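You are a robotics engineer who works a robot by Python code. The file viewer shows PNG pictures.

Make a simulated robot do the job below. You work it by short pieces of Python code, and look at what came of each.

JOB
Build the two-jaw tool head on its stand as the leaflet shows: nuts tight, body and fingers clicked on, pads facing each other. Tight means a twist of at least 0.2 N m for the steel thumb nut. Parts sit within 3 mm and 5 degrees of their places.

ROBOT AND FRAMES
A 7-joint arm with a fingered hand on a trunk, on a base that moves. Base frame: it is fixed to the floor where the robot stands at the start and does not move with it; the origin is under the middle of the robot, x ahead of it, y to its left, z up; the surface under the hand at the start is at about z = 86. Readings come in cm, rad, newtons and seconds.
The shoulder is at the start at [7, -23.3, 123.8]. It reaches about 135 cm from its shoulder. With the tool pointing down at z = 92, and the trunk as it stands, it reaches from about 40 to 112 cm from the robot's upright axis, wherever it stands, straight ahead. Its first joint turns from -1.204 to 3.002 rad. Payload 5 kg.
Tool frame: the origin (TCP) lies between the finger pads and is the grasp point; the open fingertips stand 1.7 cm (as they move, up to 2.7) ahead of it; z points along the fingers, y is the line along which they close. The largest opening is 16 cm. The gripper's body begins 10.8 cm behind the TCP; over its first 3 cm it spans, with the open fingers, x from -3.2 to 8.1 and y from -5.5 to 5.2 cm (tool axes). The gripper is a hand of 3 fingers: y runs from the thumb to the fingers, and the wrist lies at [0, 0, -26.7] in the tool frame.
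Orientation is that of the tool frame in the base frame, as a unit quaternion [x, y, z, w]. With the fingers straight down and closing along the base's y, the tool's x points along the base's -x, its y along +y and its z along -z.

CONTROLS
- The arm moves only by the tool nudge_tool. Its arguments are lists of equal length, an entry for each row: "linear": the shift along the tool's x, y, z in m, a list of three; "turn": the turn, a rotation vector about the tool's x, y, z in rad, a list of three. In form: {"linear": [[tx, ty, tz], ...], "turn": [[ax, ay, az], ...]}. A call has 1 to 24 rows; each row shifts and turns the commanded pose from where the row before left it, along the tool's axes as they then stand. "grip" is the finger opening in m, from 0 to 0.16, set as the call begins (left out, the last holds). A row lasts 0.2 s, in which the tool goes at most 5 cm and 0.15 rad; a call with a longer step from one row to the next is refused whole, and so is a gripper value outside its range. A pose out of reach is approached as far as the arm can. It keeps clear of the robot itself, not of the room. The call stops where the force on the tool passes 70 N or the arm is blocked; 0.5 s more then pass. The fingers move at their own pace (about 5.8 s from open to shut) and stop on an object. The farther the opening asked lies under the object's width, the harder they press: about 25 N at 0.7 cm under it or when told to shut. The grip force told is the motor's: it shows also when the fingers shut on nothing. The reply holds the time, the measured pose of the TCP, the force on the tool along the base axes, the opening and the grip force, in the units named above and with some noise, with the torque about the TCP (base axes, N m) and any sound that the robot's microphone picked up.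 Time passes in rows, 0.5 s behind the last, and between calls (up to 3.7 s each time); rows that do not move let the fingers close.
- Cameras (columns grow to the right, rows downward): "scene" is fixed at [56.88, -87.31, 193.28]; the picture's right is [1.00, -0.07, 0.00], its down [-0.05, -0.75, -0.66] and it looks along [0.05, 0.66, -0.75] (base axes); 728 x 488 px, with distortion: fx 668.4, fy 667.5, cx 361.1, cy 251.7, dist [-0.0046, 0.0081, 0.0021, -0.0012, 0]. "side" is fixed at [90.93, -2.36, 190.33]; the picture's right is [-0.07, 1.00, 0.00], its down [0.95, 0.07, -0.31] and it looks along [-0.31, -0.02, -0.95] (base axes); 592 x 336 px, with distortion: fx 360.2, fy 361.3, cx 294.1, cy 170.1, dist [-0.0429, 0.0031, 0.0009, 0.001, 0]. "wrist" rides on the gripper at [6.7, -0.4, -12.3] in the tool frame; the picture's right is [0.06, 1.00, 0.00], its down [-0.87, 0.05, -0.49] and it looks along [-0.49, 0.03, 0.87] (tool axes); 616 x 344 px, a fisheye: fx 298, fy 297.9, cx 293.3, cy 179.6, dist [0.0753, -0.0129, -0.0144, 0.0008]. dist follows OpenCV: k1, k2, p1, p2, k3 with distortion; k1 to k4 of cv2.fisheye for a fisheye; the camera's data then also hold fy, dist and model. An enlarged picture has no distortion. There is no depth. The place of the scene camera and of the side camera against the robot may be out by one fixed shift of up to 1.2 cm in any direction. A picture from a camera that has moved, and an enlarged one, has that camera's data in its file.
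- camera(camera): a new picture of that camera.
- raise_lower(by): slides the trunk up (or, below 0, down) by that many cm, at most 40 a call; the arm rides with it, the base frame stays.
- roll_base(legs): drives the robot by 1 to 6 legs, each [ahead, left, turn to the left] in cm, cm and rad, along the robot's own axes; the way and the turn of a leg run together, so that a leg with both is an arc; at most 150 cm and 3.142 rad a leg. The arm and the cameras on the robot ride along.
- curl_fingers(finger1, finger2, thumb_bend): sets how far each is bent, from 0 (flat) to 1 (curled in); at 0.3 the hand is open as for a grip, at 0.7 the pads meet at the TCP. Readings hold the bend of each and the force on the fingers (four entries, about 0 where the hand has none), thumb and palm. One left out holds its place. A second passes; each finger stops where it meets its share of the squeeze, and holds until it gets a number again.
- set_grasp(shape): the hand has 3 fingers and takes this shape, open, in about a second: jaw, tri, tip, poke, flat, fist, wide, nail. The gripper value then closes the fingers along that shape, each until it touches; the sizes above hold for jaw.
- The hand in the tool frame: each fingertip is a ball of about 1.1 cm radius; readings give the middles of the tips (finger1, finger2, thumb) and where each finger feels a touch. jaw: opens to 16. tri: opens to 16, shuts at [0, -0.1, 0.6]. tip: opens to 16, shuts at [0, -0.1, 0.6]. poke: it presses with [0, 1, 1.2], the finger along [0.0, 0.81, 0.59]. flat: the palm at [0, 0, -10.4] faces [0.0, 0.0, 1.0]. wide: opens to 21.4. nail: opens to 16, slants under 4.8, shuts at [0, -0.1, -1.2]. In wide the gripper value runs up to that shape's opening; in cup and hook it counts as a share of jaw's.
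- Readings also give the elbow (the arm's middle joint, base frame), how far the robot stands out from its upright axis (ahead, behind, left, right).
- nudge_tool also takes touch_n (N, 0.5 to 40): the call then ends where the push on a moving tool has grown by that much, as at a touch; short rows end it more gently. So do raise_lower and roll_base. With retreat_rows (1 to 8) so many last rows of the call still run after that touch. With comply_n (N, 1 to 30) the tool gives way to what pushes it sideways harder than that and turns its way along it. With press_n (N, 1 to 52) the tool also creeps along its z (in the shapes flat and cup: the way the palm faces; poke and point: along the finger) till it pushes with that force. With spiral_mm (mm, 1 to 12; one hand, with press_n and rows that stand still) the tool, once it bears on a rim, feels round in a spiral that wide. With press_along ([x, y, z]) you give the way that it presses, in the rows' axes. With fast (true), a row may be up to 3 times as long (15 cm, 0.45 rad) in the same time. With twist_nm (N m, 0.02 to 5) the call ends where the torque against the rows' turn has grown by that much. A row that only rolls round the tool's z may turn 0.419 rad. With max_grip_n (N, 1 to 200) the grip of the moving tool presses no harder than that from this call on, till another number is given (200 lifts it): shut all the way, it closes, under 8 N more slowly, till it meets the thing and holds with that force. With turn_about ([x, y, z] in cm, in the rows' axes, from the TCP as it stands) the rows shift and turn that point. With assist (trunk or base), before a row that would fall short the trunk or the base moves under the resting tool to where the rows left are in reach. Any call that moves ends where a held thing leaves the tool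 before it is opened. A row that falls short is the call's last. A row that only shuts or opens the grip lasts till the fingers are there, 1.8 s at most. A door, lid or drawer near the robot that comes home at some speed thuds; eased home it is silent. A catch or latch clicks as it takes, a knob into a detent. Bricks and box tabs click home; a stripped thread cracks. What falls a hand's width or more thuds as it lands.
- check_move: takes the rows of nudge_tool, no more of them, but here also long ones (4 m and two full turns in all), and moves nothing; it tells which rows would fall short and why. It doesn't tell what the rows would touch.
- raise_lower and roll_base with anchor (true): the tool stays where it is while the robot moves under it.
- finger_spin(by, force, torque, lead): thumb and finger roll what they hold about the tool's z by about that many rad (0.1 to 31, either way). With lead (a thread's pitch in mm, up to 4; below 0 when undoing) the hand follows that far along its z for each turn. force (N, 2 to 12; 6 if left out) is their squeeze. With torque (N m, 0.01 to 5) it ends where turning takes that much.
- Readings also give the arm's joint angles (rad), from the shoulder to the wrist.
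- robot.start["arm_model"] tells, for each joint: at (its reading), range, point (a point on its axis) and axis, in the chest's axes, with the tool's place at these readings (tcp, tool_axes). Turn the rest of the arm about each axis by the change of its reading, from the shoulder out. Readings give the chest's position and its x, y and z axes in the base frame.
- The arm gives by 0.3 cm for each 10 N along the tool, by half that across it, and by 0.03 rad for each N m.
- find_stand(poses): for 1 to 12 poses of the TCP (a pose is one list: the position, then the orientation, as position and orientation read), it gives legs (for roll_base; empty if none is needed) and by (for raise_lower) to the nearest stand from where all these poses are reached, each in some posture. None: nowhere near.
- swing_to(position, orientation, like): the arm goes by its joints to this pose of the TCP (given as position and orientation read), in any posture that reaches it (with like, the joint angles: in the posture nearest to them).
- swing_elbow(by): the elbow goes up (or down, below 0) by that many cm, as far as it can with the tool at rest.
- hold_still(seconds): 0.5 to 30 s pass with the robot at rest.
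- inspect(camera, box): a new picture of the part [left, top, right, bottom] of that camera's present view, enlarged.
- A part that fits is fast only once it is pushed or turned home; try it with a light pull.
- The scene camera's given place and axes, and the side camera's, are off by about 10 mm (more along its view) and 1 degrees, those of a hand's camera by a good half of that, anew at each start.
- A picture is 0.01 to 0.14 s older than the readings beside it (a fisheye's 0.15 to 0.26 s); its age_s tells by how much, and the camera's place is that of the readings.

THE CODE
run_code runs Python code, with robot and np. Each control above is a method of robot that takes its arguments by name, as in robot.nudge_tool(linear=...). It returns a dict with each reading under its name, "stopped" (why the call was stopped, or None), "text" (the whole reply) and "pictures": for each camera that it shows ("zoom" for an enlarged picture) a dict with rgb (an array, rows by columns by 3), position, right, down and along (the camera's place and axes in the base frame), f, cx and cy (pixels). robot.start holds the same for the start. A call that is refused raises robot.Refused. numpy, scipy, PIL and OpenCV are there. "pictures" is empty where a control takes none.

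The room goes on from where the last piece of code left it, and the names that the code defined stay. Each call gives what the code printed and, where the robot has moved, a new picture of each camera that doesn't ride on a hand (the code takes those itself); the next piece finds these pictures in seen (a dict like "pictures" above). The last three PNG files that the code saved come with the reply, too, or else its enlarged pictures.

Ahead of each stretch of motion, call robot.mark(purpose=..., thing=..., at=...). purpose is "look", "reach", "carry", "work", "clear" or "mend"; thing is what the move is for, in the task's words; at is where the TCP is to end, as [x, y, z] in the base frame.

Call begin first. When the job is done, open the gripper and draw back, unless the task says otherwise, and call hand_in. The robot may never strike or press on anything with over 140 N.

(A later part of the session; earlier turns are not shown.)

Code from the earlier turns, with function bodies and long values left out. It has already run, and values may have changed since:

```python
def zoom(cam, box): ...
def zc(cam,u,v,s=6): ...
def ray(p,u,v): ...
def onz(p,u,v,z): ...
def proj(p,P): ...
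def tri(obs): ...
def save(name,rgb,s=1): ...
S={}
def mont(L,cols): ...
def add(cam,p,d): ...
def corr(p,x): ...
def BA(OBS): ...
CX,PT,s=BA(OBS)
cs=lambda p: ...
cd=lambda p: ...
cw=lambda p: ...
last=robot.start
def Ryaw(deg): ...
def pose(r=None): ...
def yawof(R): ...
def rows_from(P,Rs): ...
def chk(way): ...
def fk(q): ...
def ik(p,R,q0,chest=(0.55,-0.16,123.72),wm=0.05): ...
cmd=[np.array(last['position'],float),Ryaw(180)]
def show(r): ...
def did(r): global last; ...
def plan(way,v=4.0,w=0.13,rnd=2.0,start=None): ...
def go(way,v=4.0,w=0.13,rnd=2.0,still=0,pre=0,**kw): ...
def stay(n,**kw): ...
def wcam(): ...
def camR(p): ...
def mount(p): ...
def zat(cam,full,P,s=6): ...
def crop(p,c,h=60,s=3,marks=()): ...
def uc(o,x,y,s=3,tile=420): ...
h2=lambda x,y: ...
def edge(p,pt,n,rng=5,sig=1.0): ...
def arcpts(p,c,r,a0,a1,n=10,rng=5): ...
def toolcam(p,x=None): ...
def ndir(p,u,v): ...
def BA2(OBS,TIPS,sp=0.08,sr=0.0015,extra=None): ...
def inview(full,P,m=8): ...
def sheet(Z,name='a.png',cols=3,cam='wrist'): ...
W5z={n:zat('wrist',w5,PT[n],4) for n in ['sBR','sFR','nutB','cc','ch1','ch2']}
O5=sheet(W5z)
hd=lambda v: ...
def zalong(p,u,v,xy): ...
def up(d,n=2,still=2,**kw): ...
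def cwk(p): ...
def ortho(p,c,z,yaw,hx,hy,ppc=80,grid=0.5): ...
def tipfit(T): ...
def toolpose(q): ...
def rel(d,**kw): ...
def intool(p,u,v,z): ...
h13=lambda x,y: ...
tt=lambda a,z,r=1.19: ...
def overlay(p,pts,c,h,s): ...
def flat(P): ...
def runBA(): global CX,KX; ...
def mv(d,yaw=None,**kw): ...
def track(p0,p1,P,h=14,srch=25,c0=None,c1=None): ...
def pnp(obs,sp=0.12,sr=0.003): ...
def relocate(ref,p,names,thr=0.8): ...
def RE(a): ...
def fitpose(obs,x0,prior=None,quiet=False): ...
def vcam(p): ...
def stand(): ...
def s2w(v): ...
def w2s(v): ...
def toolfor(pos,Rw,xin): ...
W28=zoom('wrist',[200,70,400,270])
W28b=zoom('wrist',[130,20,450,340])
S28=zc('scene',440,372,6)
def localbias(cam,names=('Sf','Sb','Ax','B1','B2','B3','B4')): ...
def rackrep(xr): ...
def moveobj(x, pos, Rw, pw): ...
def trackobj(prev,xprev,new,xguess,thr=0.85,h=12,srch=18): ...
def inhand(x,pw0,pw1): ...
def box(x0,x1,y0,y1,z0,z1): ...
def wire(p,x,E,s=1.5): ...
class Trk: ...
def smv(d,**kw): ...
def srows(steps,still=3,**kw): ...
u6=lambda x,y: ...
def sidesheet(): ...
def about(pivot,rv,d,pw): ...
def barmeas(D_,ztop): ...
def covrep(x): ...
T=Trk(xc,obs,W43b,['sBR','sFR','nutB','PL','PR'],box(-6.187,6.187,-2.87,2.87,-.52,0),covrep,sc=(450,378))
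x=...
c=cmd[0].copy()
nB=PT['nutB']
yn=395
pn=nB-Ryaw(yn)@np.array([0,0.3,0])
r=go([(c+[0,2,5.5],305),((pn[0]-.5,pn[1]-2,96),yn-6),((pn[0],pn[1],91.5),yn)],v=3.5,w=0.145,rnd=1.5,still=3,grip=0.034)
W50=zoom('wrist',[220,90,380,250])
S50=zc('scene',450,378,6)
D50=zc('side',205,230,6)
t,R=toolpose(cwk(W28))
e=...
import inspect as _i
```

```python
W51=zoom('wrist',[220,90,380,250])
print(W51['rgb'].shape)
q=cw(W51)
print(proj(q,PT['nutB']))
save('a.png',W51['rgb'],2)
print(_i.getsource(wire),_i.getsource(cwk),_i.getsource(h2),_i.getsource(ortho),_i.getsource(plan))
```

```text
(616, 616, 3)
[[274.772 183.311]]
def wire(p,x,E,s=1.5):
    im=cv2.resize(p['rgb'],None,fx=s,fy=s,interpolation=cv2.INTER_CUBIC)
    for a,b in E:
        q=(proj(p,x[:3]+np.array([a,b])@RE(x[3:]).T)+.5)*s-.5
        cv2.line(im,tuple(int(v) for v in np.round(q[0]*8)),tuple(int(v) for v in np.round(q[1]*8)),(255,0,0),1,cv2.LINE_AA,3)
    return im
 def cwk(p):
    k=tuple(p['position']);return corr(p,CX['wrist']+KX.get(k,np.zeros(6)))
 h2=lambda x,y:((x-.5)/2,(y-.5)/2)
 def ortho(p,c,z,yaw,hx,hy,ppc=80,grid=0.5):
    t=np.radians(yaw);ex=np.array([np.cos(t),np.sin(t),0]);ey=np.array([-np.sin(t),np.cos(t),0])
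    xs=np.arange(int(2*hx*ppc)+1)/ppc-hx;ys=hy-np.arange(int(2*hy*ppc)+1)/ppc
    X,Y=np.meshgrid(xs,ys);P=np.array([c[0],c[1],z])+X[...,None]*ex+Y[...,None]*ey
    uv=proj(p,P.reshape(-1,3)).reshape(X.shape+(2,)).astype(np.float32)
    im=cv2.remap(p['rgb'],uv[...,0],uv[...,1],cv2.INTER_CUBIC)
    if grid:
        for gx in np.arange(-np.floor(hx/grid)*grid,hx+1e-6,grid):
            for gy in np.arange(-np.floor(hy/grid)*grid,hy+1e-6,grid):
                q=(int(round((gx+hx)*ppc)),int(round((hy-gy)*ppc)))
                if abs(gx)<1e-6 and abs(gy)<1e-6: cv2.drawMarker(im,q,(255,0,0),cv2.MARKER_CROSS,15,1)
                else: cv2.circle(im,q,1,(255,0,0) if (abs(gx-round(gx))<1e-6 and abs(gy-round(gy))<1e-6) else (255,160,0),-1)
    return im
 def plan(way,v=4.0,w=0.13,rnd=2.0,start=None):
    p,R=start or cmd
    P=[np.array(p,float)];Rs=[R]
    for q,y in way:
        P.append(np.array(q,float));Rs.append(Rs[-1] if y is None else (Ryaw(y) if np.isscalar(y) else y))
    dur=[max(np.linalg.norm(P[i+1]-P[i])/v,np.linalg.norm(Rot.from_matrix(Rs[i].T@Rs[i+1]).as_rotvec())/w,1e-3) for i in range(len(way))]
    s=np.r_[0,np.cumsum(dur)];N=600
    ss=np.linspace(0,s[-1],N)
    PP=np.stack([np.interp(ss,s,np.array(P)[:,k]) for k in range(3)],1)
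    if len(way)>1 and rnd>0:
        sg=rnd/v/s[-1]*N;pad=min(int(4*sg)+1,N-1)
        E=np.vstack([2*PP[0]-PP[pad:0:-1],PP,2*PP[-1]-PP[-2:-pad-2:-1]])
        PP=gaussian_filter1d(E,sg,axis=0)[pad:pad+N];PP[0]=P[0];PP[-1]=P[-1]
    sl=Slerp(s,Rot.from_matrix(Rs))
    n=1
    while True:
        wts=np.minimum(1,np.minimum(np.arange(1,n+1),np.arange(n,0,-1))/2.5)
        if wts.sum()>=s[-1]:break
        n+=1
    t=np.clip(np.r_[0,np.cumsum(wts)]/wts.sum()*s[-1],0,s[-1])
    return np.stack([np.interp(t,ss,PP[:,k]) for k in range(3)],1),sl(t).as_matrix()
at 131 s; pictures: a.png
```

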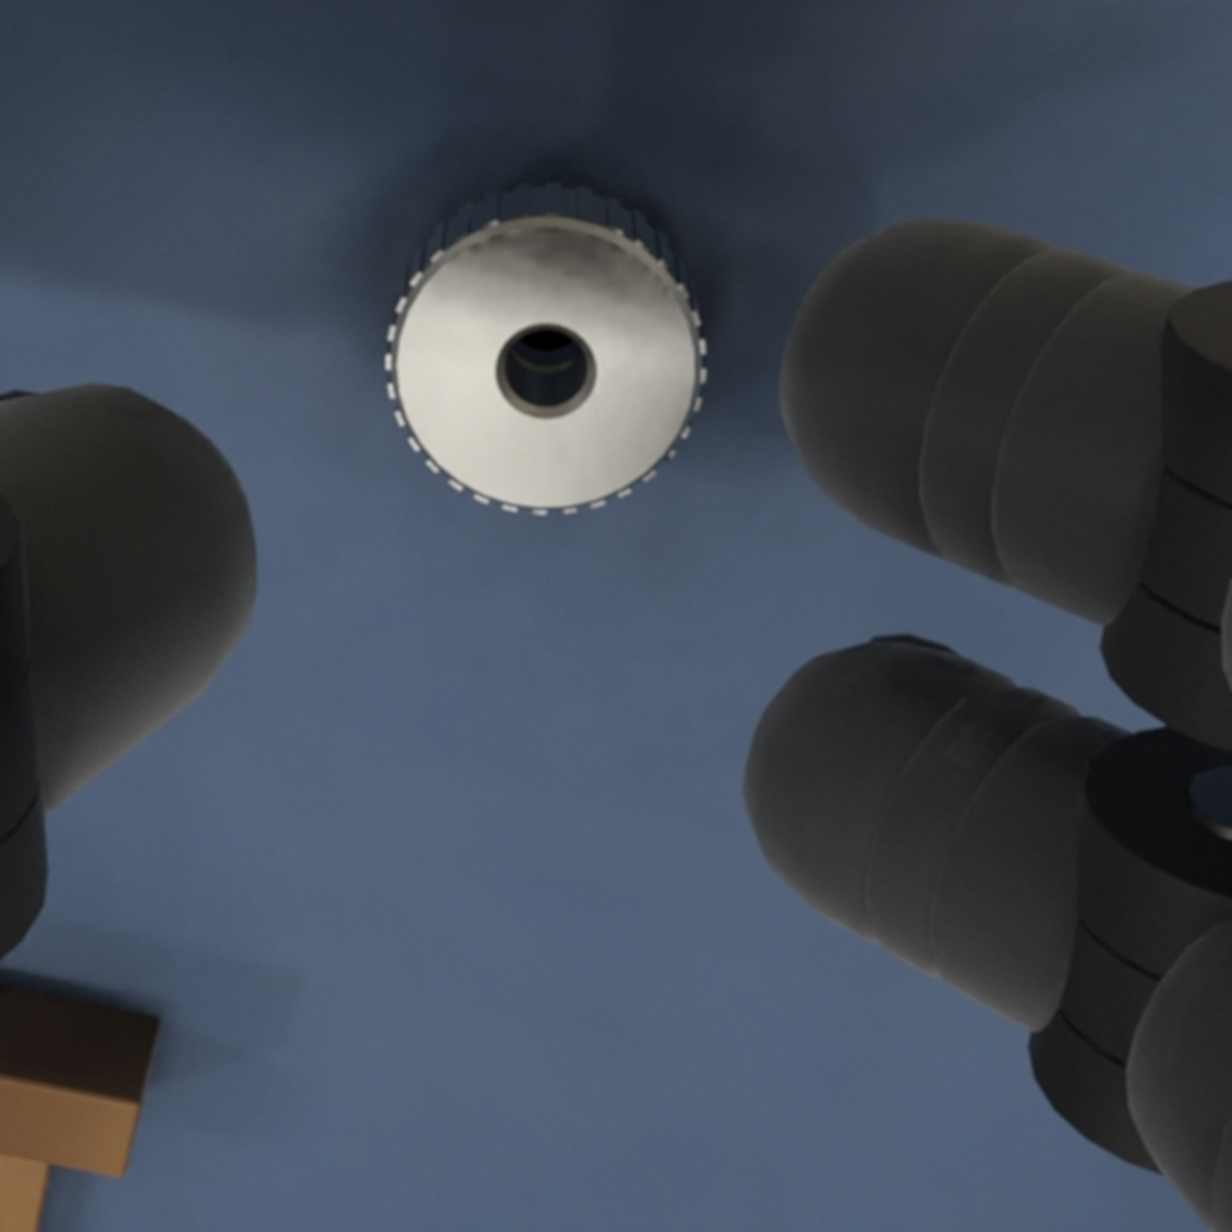

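```python
u,v=h2(546,370)
Pn=onz(cw(W51),u,v,87.41);print(Pn,PT['nutB'])
print('in tool',intool(W51,u,v,91.5-87.41))
for a in [(385,362),(707,362),(397,362),(698,362)]: print(np.linalg.norm(onz(cw(W51),*h2(*a),87.41)-Pn))
nt=intool(W51,u,v,91.5-87.41)
tgt=cmd[0]+cmd[1]@np.array([nt[0],nt[1]-0.27,0]);tgt[2]=87.85
robot.mark(purpose='reach',thing='thumb nut',at=tgt.round(2).tolist())
r=go([(np.r_[tgt[:2],88.6],None)],v=1.5)
r=go([(tgt,None)],v=0.25,touch_n=2.5,still=3)
W52=zoom('wrist',[220,90,380,250]);save('a.png',W52['rgb'],2)
```

```text
[79.039 -5.278 87.41 ] [79.081 -5.287 87.418]
in tool [0.042 0.228 4.09 ]
1.2848477228531776
1.285743688526019
1.18936429541823
1.2140725083765835
t 132.4 pos [78.9, -5.04, 88.51] yaw 35.02 z [-0.001  0.004] F [-0.4, 0.2, -0.9] T [0.01, 0.0, 0.01] gap 3.5 gf 0.0 STOP: None
    {'finger forces': [0.0, 0.0, 0.0, 0.1, 0.1, 0.0], 'fingertips': [[1.56, 2.68, 0.53], [-1.5, 2.75, 0.7], [0.0, -2.9, 0.52]], 'joint angles': [1.998, 0.309, -2.208, 1.717, -1.021, 0.33, -2.382], "joints allow a turn about the tool's z of": [5.411, -0.698]}
t 134.1 pos [79.04, -5.02, 87.93] yaw 35.02 z [0.001 0.004] F [0.3, -1.6, 1.8] T [-0.06, 0.0, -0.02] gap 3.43 gf 0.0 STOP: stopped in row 6: the force on the tool changed by as much as was asked; the commanded pose now lies on the row's line, as far along as the tool got
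    {'finger forces': [0.0, 2.5, 0.0, 0.0, 0.0, 0.1], 'fingertips': [[1.56, 2.68, 0.53], [-1.5, 2.75, 0.7], [0.0, -2.9, 0.52]], 'touch': [None, [-1.52, 2.67, 1.96], None], 'joint angles': [1.99, 0.307, -2.211, 1.714, -1.018, 0.321, -2.384], "joints allow a turn about the tool's z of": [5.411, -0.698], 'stopped in row 6': "the force on the tool changed by as much as was asked; the commanded pose now lies on the row's line, as far along as the tool got"}
at 134 s; pictures: scene, side, a.png
```

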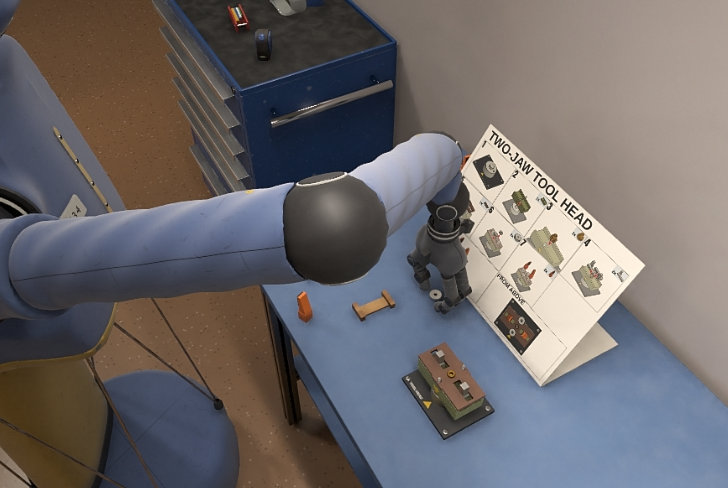

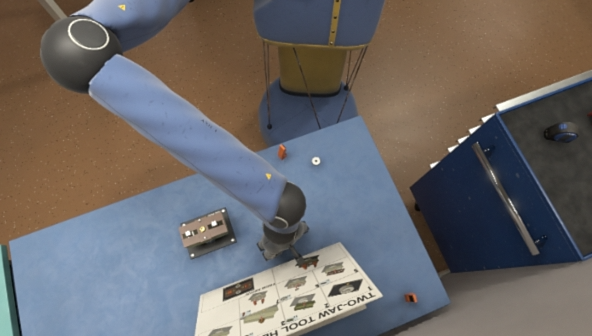

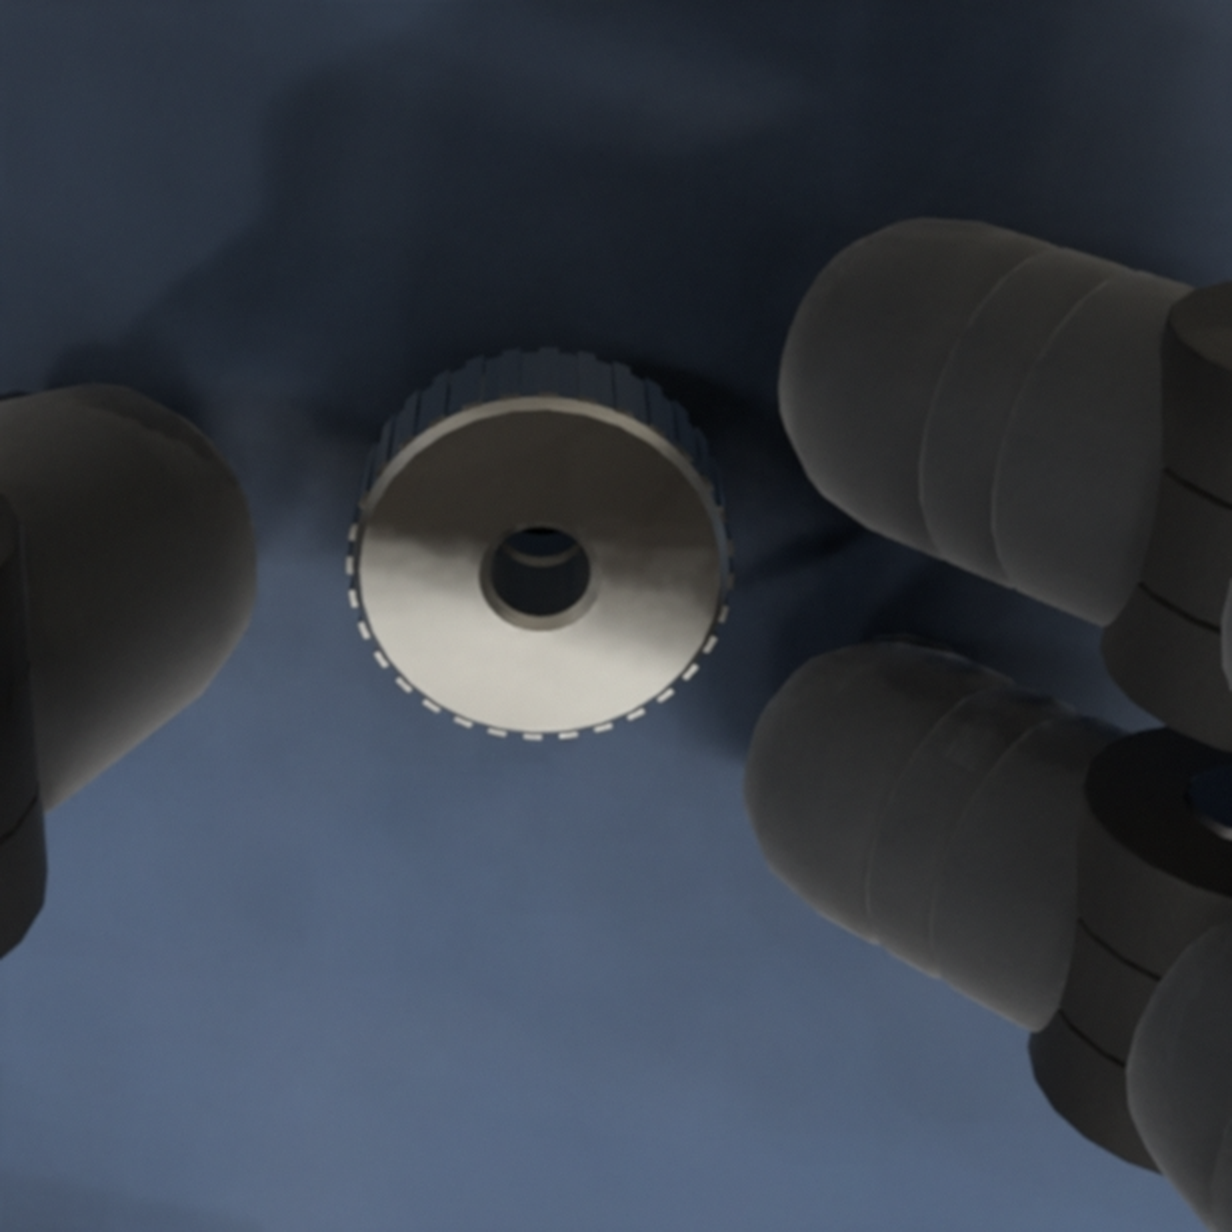

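```python
r=stay(5,grip=0.0,max_grip_n=8)
W53=zoom('wrist',[220,90,380,250]);save('a.png',W53['rgb'],2)
```

```text
t 136.2 pos [79.04, -5.0, 87.92] yaw 35.02 z [0.001 0.004] F [-0.2, -0.3, 2.2] T [-0.02, 0.0, -0.03] gap 1.52 gf 7.8 STOP: None
    {'mean force': [0.32, -0.13, 2.07], 'finger forces': [4.4, 2.9, 0.0, 0.0, 6.7, 0.0], 'fingertips': [[1.53, 1.8, 0.61], [-1.5, 1.6, 0.62], [-0.08, -2.04, 0.42]], 'touch': [[0.97, 1.16, 0.88], [-0.95, 1.0, 0.61], [0.0, -1.05, 0.59]], 'joint angles': [1.99, 0.307, -2.211, 1.714, -1.016, 0.321, -2.382], "joints allow a turn about the tool's z of": [5.411, -0.698]}
at 136 s; pictures: scene, side, a.png
```

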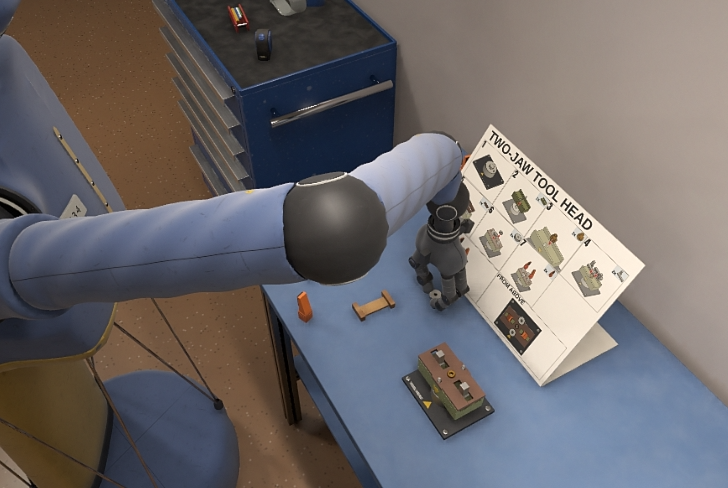

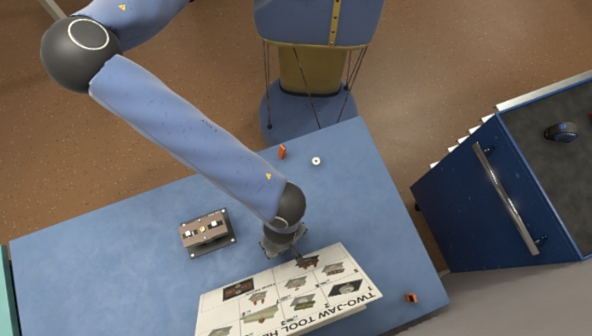

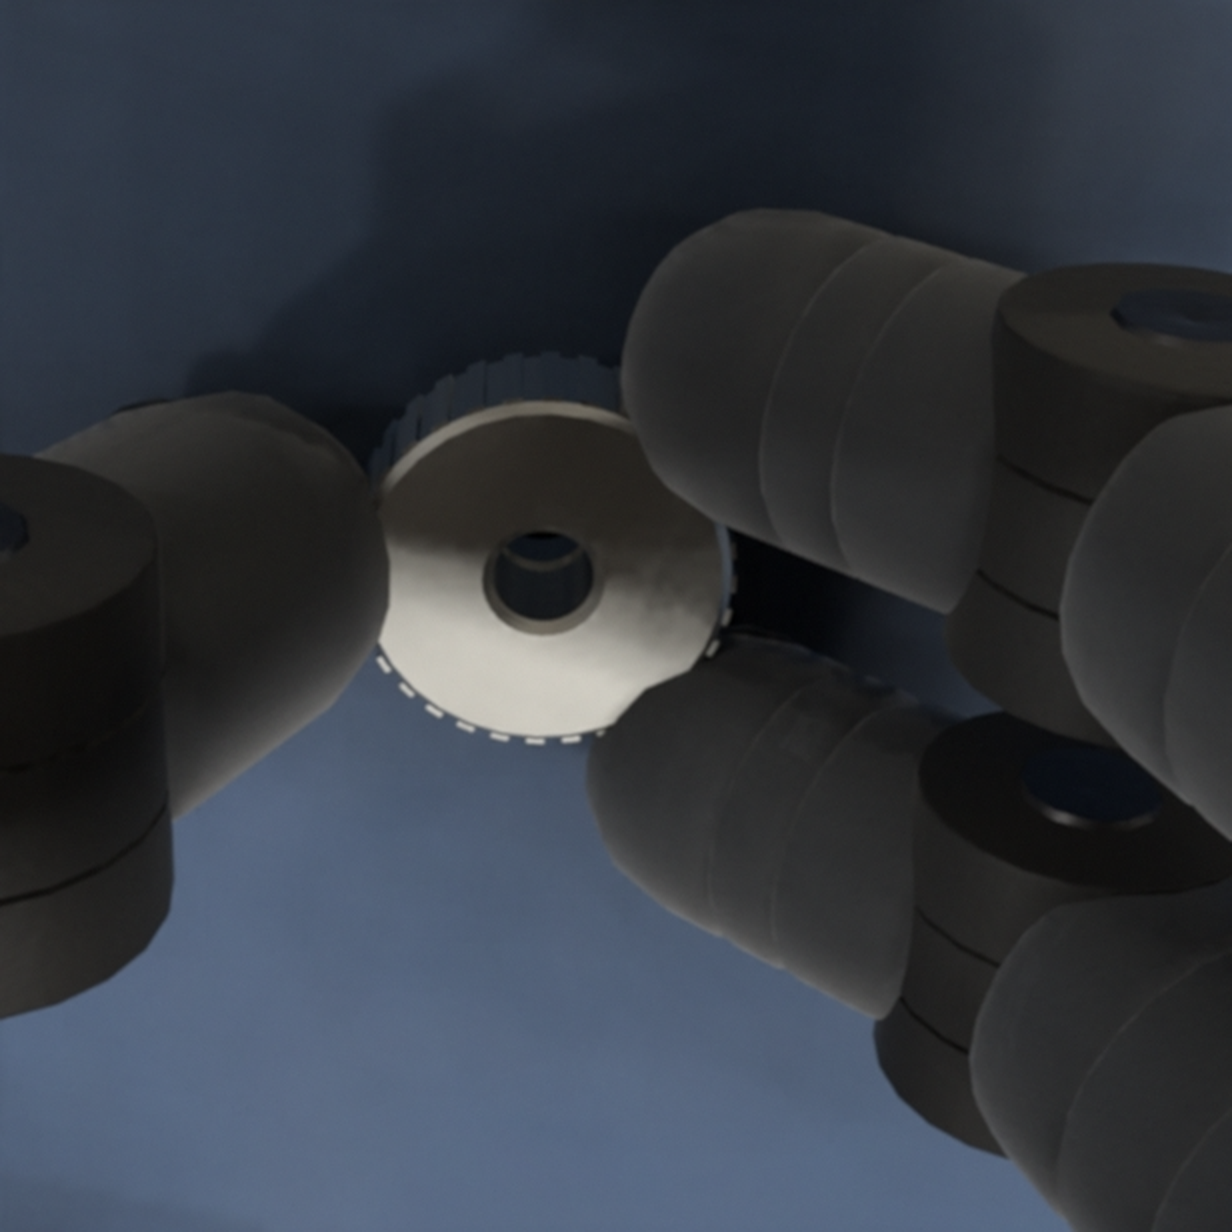

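```python
robot.mark(purpose='carry',thing='thumb nut',at=(PT['Sb']+[0,0,1.9]).round(2).tolist())
r=mv([0,0,2.5],v=0.8,still=2)
W54=zoom('wrist',[220,90,380,250]);save('a.png',W54['rgb'],2)
```

```text
t 137.7 pos [78.86, -5.15, 90.22] yaw 35.02 z [0.001 0.004] F [0.1, 0.3, -0.3] T [0.0, -0.03, -0.03] gap 1.49 gf 8.0 STOP: None
    {'mean force': [-0.14, 0.13, 0.09], 'finger forces': [3.2, 3.0, 0.0, 0.0, 6.2, 0.0], 'fingertips': [[1.53, 1.8, 0.61], [-1.5, 1.6, 0.62], [-0.08, -2.04, 0.42]], 'touch': [[0.95, 1.11, 0.64], [-0.8, 0.95, 0.63], [0.0, -0.96, 0.51]], 'joint angles': [2.019, 0.314, -2.197, 1.721, -1.037, 0.347, -2.386], "joints allow a turn about the tool's z of": [5.411, -0.698]}
at 138 s; pictures: scene, side, a.png
```

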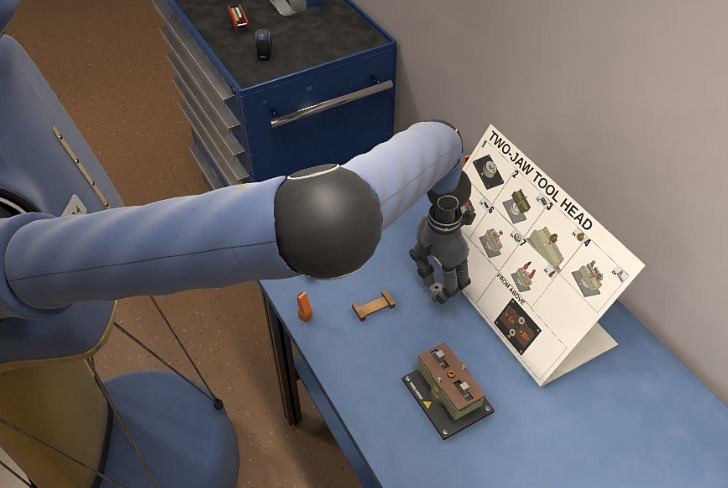

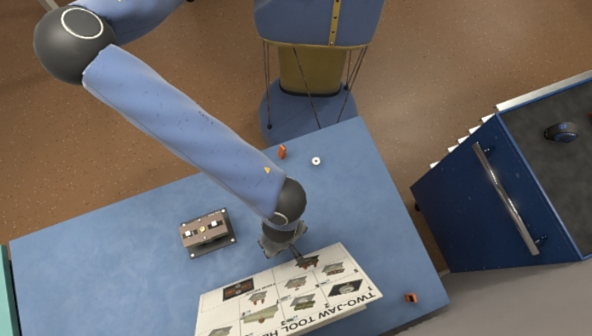

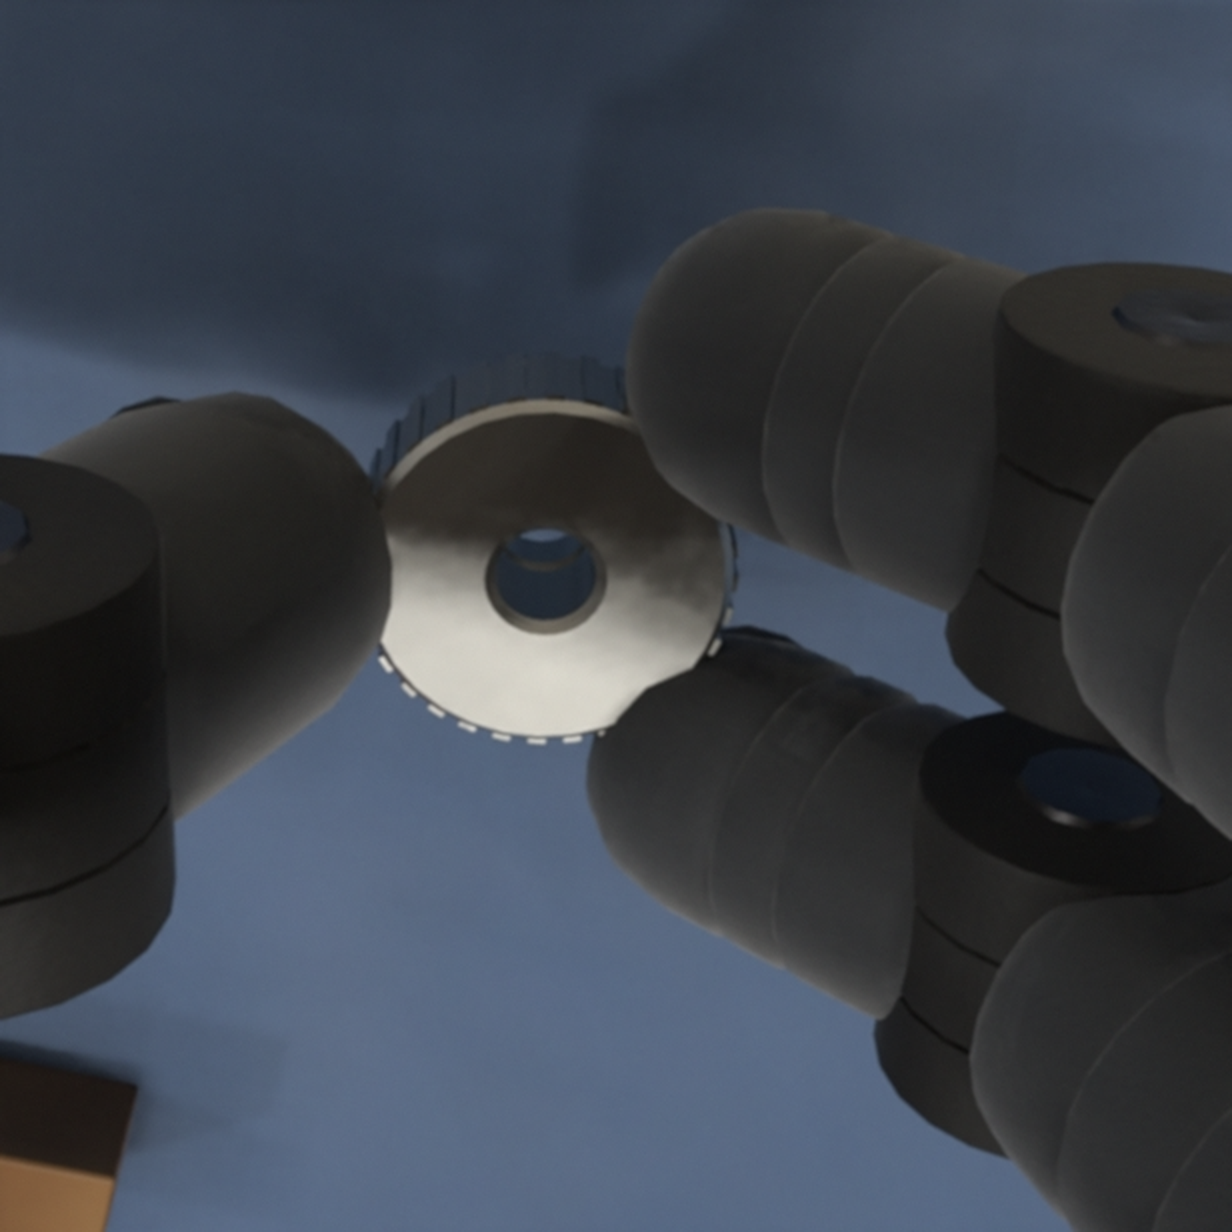

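```python
cmd[0]=pose()[0].copy();cmd[1]=Ryaw(35)
NT=intool(W54,*h2(546,579),0.51);print(NT)
Rn=Ryaw(40)
tg=PT['Sb']+[0,0,2.4]-Rn@(NT+[0,0,1.35]);print(tg)
r=go([(cmd[0]+[-0.5,-3,7.5],35),(tg+[0,2,1.0],40),(tg,40)],v=2.5,rnd=2.5,still=3)
W55=zoom('wrist',[200,70,400,270]);save('a.png',W55['rgb'],2)
S55=zc('scene',450,368,6);D55=zc('side',205,230,6);save('b.png',S55['rgb'],1.5);save('c.png',D55['rgb'],1.5)
```

```text
[-0.031  0.239  0.51 ]
[ 80.123 -26.273  98.539]
t 141.0 pos [80.16, -26.38, 98.6] yaw 39.88 z [0.002 0.001] F [0.0, 0.1, -1.1] T [0.0, 0.02, -0.02] gap 1.49 gf 8.0 STOP: None
    {'mean force': [-0.06, -0.27, -0.34], 'finger forces': [3.0, 3.1, 0.0, 0.0, 6.3, 0.0], 'fingertips': [[1.53, 1.8, 0.61], [-1.5, 1.6, 0.62], [-0.08, -2.04, 0.42]], 'touch': [[0.98, 1.02, 0.63], [-0.85, 0.96, 0.57], [0.01, -1.01, 0.44]], 'joint angles': [2.169, 0.595, -2.281, 1.74, -1.15, 0.417, -2.78], "joints allow a turn about the tool's z of": [5.76, -0.175]}
at 141 s; pictures: scene, side, a.png, b.png, c.png
```

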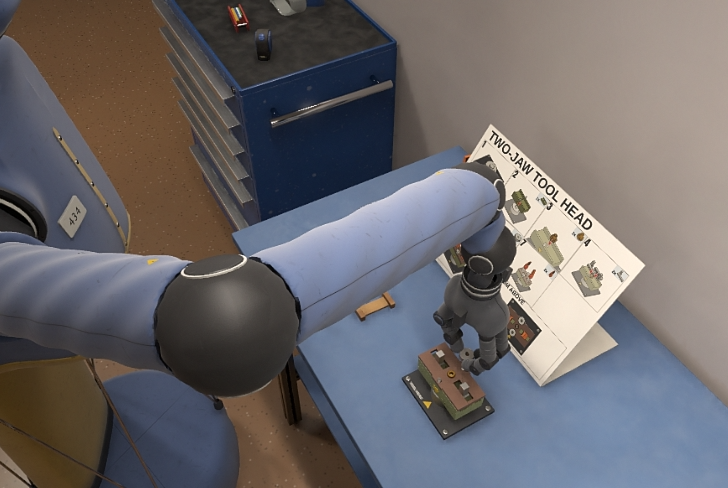

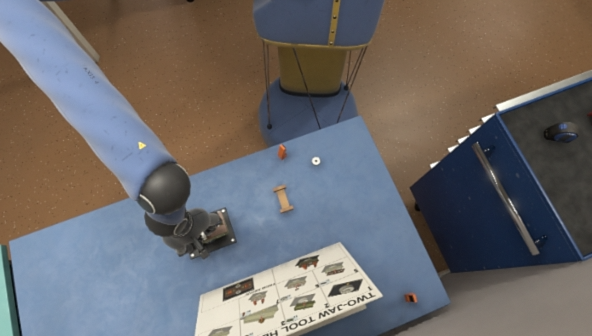

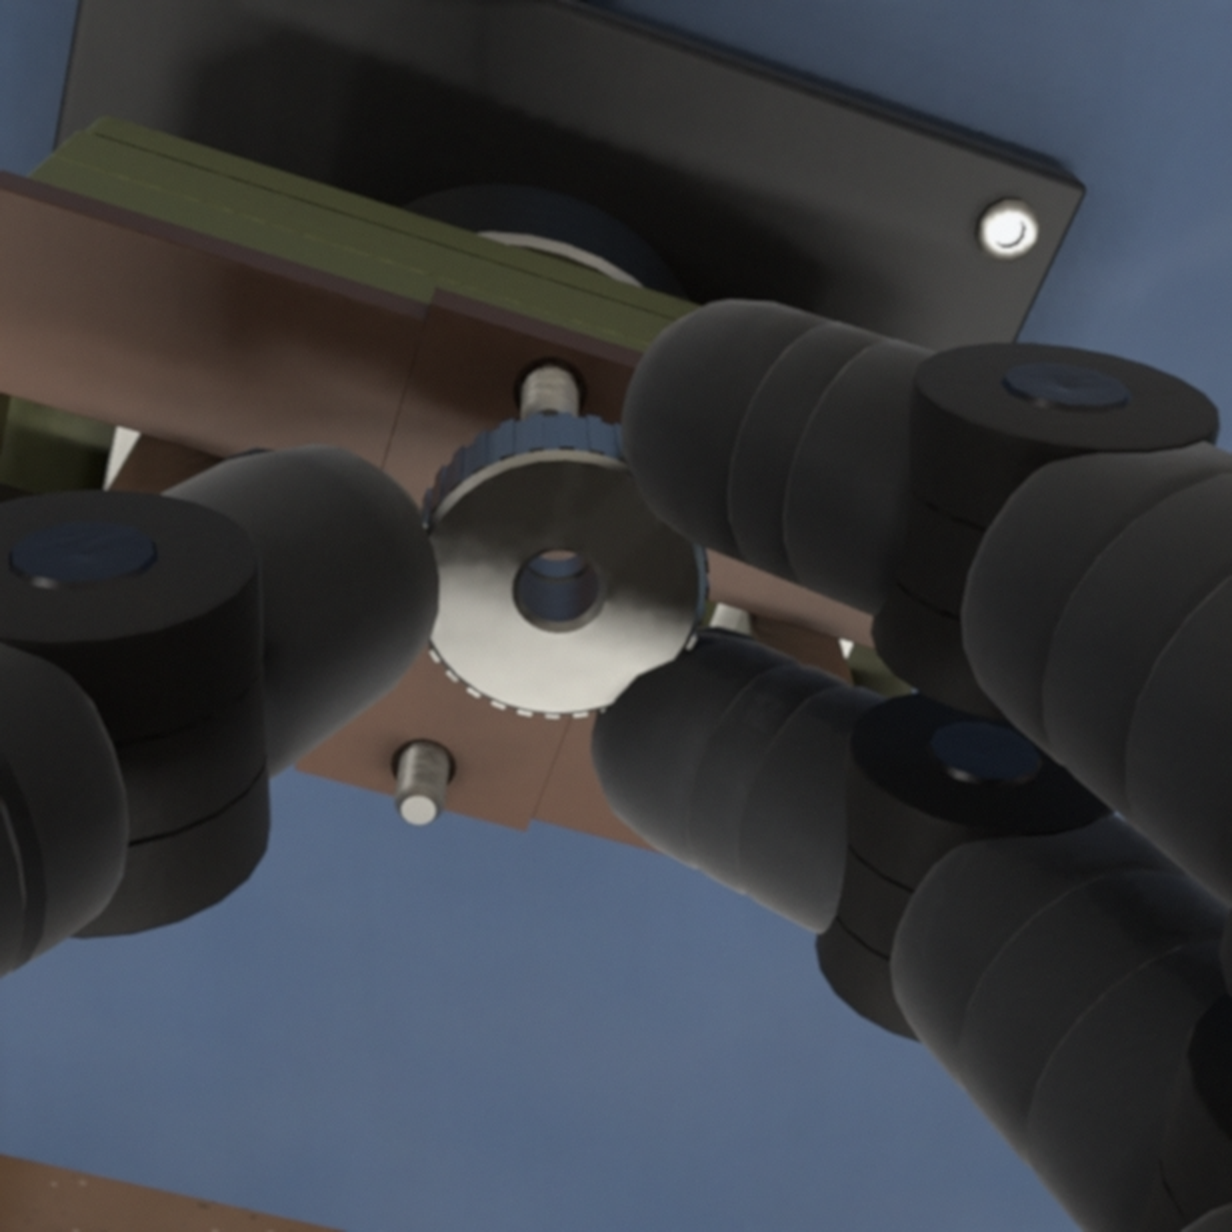

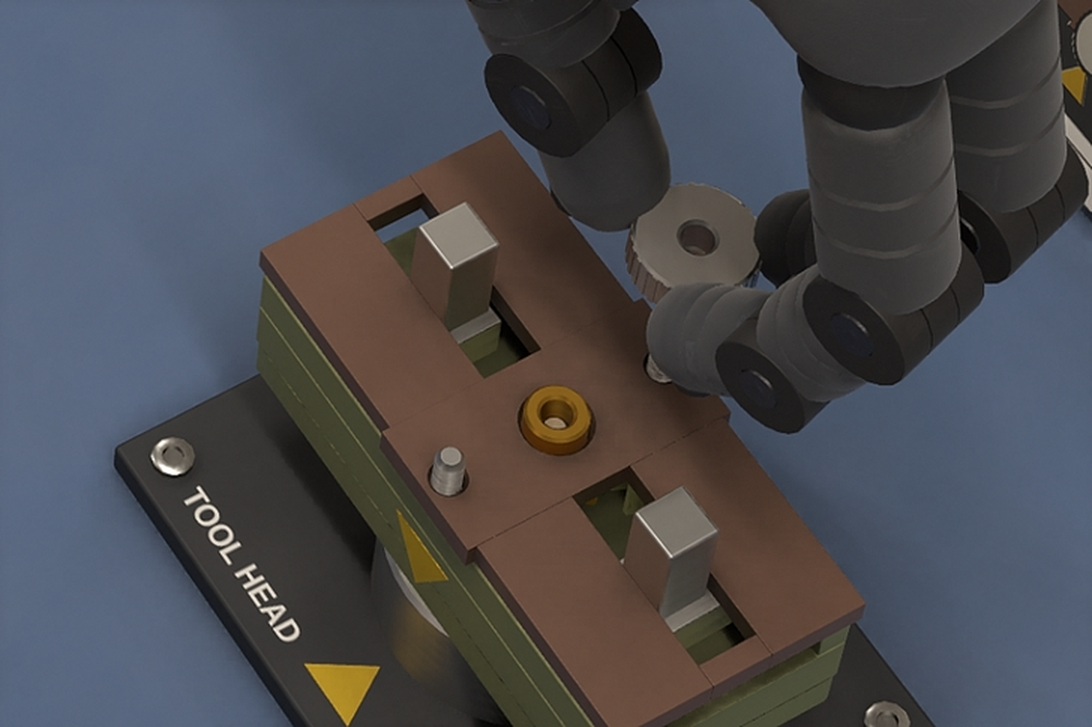

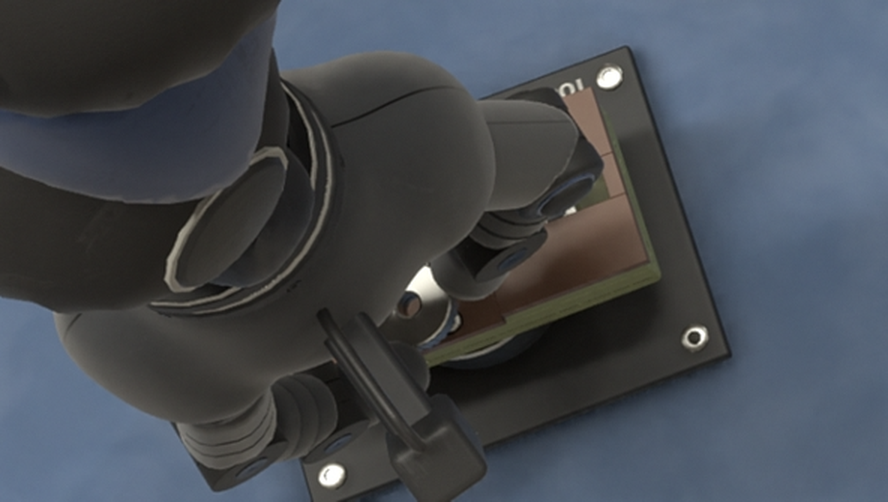

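```python
q=cw(W55)
for n in ['Sf','Sb','sBR']: print(n,proj(q,PT[n])*2+.5)
print('Sb base',proj(q,PT['Sb']-[0,0,.93])*2+.5,'Sf base',proj(q,PT['Sf']-[0,0,.93])*2+.5)
pnp([(W55,PT['Sf'],np.array(h2(418,810))),(W55,PT['sBR'],np.array(h2(1009,230))),(W55,PT['Sb']-[0,0,.93],np.array(h2(550,392))),(W55,PT['Sf']-[0,0,.93],np.array(h2(423,765)))])
t,R=toolpose(cwk(W55));print(t,yawof(R),R[:,2])
NT2=intool(W55,*h2(558,590),0.51);print(NT2)
print('nut top',w2s(t+R@NT2),'Sb',w2s(PT['Sb']))
h15=lambda x,y:((x-.25)/1.5,(y-.25)/1.5)
z=(t+R@NT2)[2]
print(w2s(onz(cs(S55),*h15(698,237),z)),w2s(onz(cd(D55),*h15(409,304),z)))
```

```text
Sf [[405.904 808.379]]
Sb [[534.942 425.643]]
sBR [[995.348 231.704]]
Sb base [[536.137 394.208]] Sf base [[411.867 765.966]]
pnp [-0.119  0.002  0.094 -0.    -0.002 -0.001] [0.8 0.2 0.3 0.6]
[ 80.159 -26.406  98.484] 39.97220104848433 [-0.     0.002 -1.   ]
[-0.032  0.226  0.51 ]
nut top [0.125 2.522 6.329] Sb [0.001 2.549 2.635]
[0.012 2.729 6.329] [0.108 2.589 6.329]
at 141 s; pictures: none, as the robot has not moved
```

```python
r=srows([[-0.05,0,-0.5],[-0.06,0,-0.9],[0,0,-0.6]],still=0)
r=srows([[0,0,-0.12]]*8,still=3,touch_n=1.5)
W56=zoom('wrist',[200,70,400,270]);save('a.png',W56['rgb'],2)
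S56=zc('scene',450,368,6);D56=zc('side',205,230,6);save('b.png',S56['rgb'],1.5);save('c.png',D56['rgb'],1.5)
```

```text
t 142.1 pos [80.03, -26.21, 96.58] yaw 39.88 z [0. 0.] F [0.3, -0.1, -0.9] T [0.0, 0.02, 0.01] gap 1.49 gf 8.0 STOP: None
    {'finger forces': [3.0, 3.1, 0.1, 0.0, 6.1, 0.0], 'fingertips': [[1.53, 1.8, 0.61], [-1.5, 1.6, 0.62], [-0.08, -2.04, 0.42]], 'touch': [[0.93, 1.05, 0.58], [-0.82, 1.06, 0.56], [-0.04, -1.04, 0.52]], 'joint angles': [2.143, 0.597, -2.283, 1.745, -1.134, 0.391, -2.77], "joints allow a turn about the tool's z of": [5.76, -0.175]}
t 144.4 pos [80.1, -26.14, 95.61] yaw 39.88 z [0.002 0.001] F [-0.9, -0.5, -1.4] T [-0.02, -0.02, -0.03] gap 1.48 gf 8.0 STOP: stopped in row 9: the force on the tool changed by as much as was asked; the commanded pose now lies on the row's line, as far along as the tool got
    {'finger forces': [3.5, 3.9, 0.0, 0.1, 6.2, 0.0], 'fingertips': [[1.53, 1.8, 0.61], [-1.5, 1.6, 0.62], [-0.08, -2.04, 0.42]], 'touch': [[0.93, 1.12, 0.62], [-0.83, 1.06, 0.55], [0.0, -0.98, 0.55]], 'joint angles': [2.131, 0.599, -2.283, 1.747, -1.127, 0.379, -2.768], "joints allow a turn about the tool's z of": [5.76, -0.175], 'stopped in row 9': "the force on the tool changed by as much as was asked; the commanded pose now lies on the row's line, as far along as the tool got"}
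at 144 s; pictures: scene, side, a.png, b.png, c.png
```

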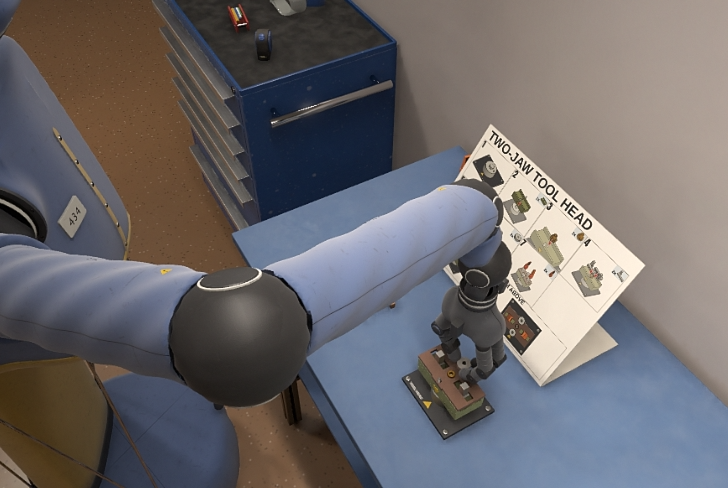

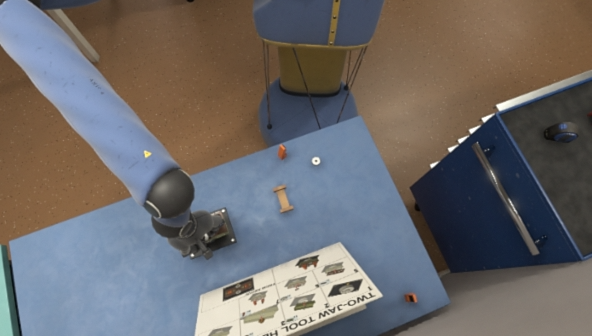

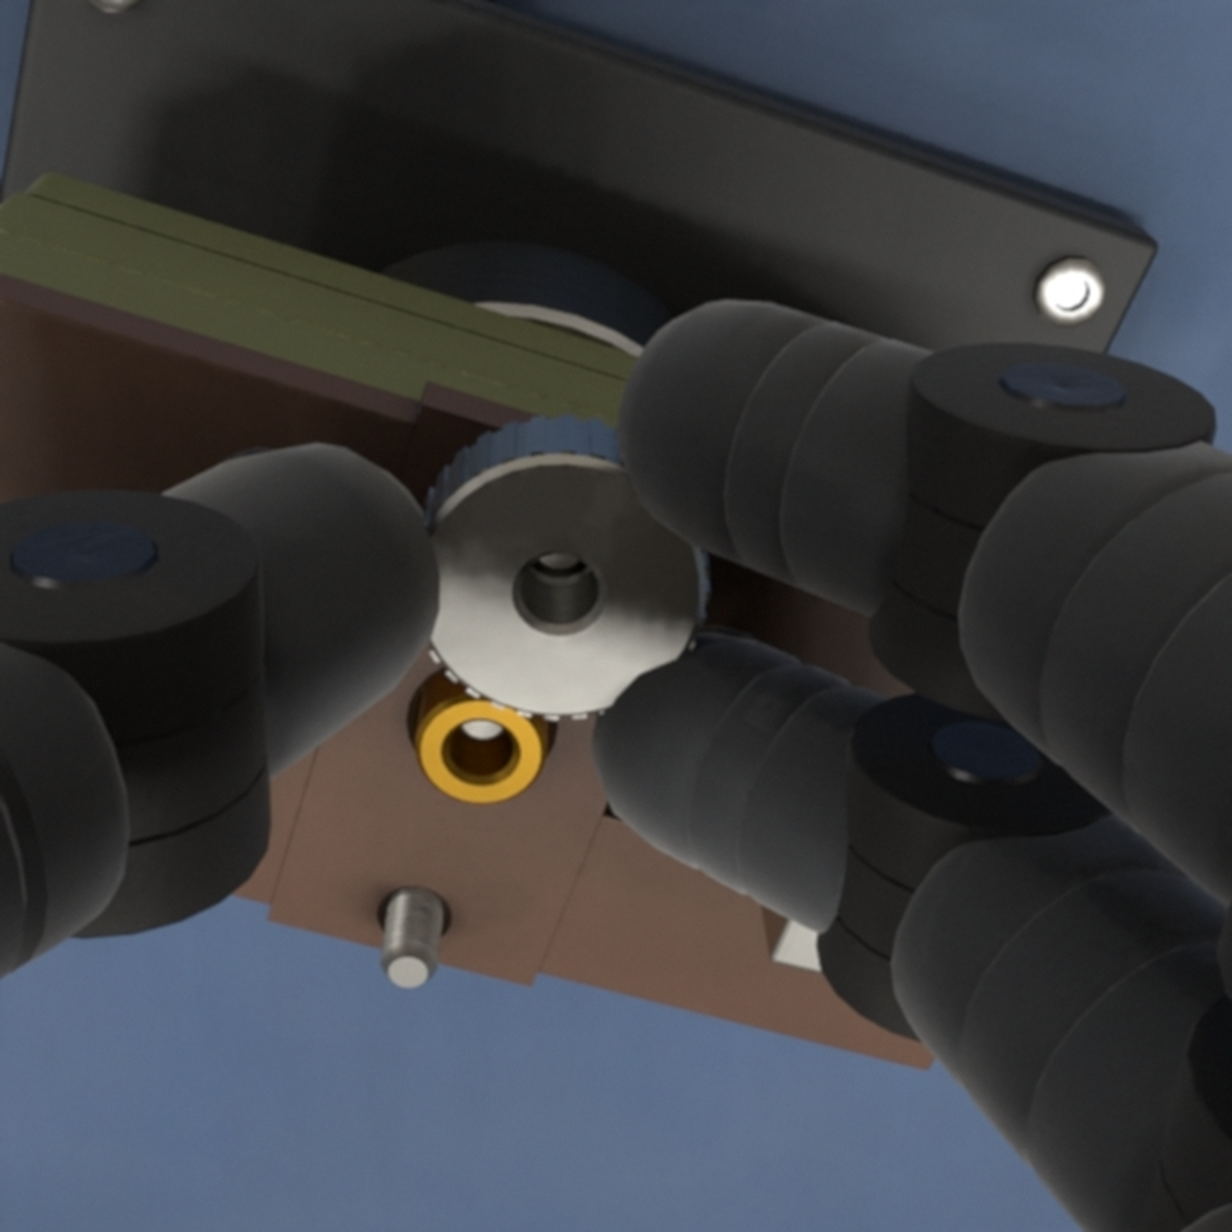

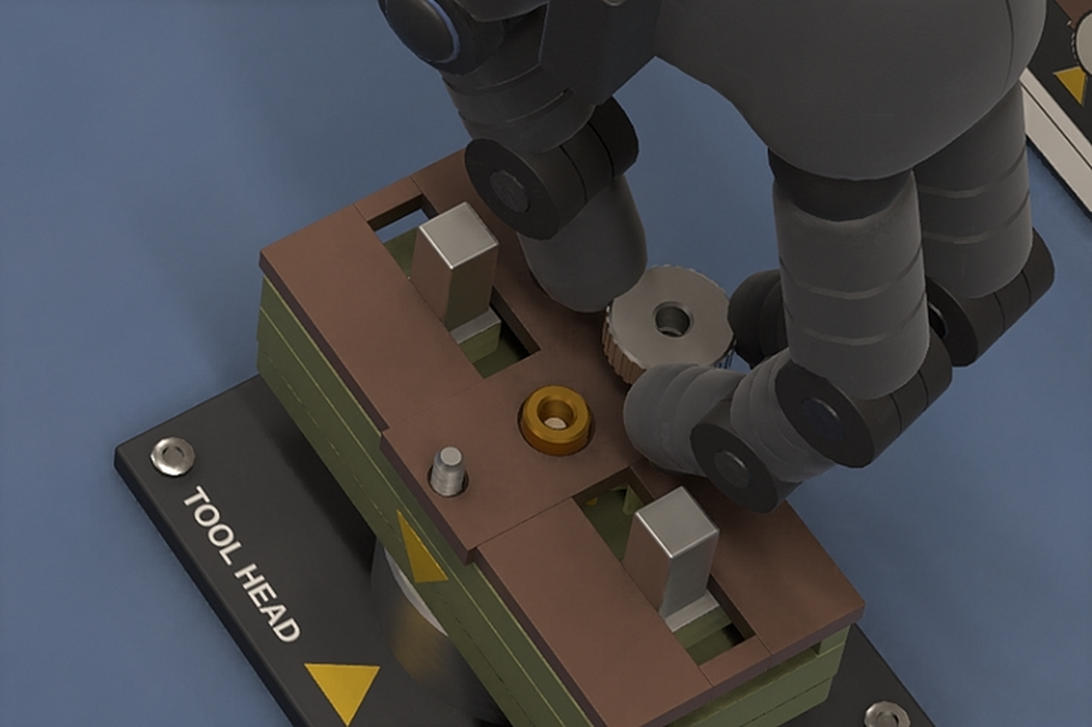

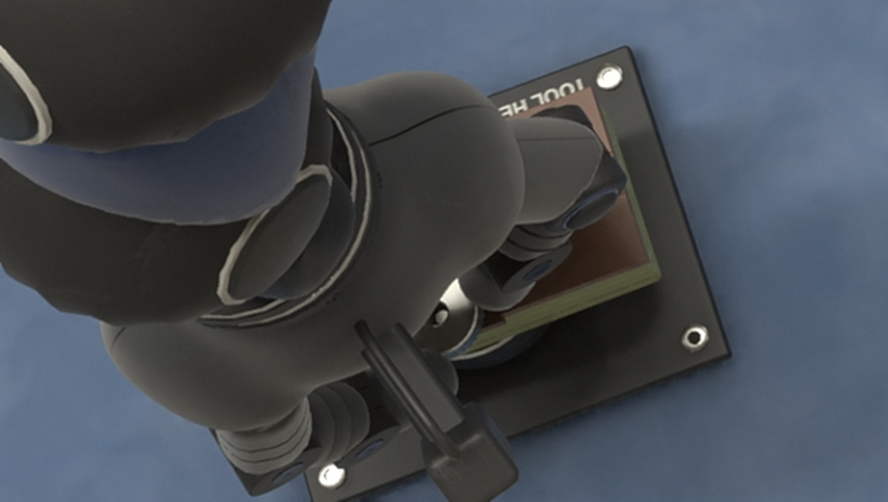

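```python
PT['hub']=s2w([0,0,2.2])
print(proj(cw(W56),PT['hub'])*2+.5)
pnp([(W56,PT['Sf'],np.array(h2(408,972))),(W56,PT['sBR'],np.array(h2(1071,291))),(W56,PT['hub'],np.array(h2(481,749)))])
t,R=toolpose(cwk(W56));print(t,yawof(R),R[:,2])
NT2=intool(W56,*h2(559,592),0.51);print(NT2)
print('nut top',w2s(t+R@NT2),'Sb',w2s(PT['Sb']))
z=(t+R@NT2)[2]
print(w2s(onz(cs(S56),*h15(673,319),z)),w2s(onz(cd(D56),*h15(439,315),z)))
print(last['text'])
```

```text
[[475.12  754.423]]
pnp [-0.048  0.044  0.095 -0.    -0.001 -0.001] [0.7 0.1 0.8]
[ 80.071 -26.324  95.489] 39.84773664863536 [-0.001 -0.001 -1.   ]
[-0.05   0.236  0.51 ]
nut top [0.027 2.459 3.335] Sb [0.001 2.549 2.635]
[-0.084  2.634  3.335] [-0.059  2.586  3.335]
time: 144.4
position: [80.1, -26.14, 95.61]
orientation: [0.94, 0.341, 0.001, 0.0]
wrist_force: [-0.9, -0.5, -1.4]
torque: [-0.02, -0.02, -0.03]
finger_gap: 1.48
gripper_force: 8.0
shape: tip
bend: [0.67, 0.67, 0.66]
finger forces: [3.5, 3.9, 0.0, 0.1, 6.2, 0.0]
fingertips: [[1.53, 1.8, 0.61], [-1.5, 1.6, 0.62], [-0.08, -2.04, 0.42]]
touch: [[0.93, 1.12, 0.62], [-0.83, 1.06, 0.55], [0.0, -0.98, 0.55]]
joint angles: [2.131, 0.599, -2.283, 1.747, -1.127, 0.379, -2.768]
elbow: [49.13, -52.49, 146.98]
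joints allow a turn about the tool's z of: [5.76, -0.175]
trunk travel left (down, up): [-62.6, 31.4]
robot x, y, heading: [0.09, 0.19, 0.002]
stands out: [87.3, 28.0, 28.0, 63.2]
chest position: [0.52, -0.49, 123.46]
chest axes: [[1.0, 0.0, -0.0047], [0.0, 1.0, 0.004], [0.0047, -0.004, 1.0]]
stopped in row 9: the force on the tool changed by as much as was asked; the commanded pose now lies on the row's line, as far along as the tool got
at 144 s; pictures: none, as the robot has not moved
```

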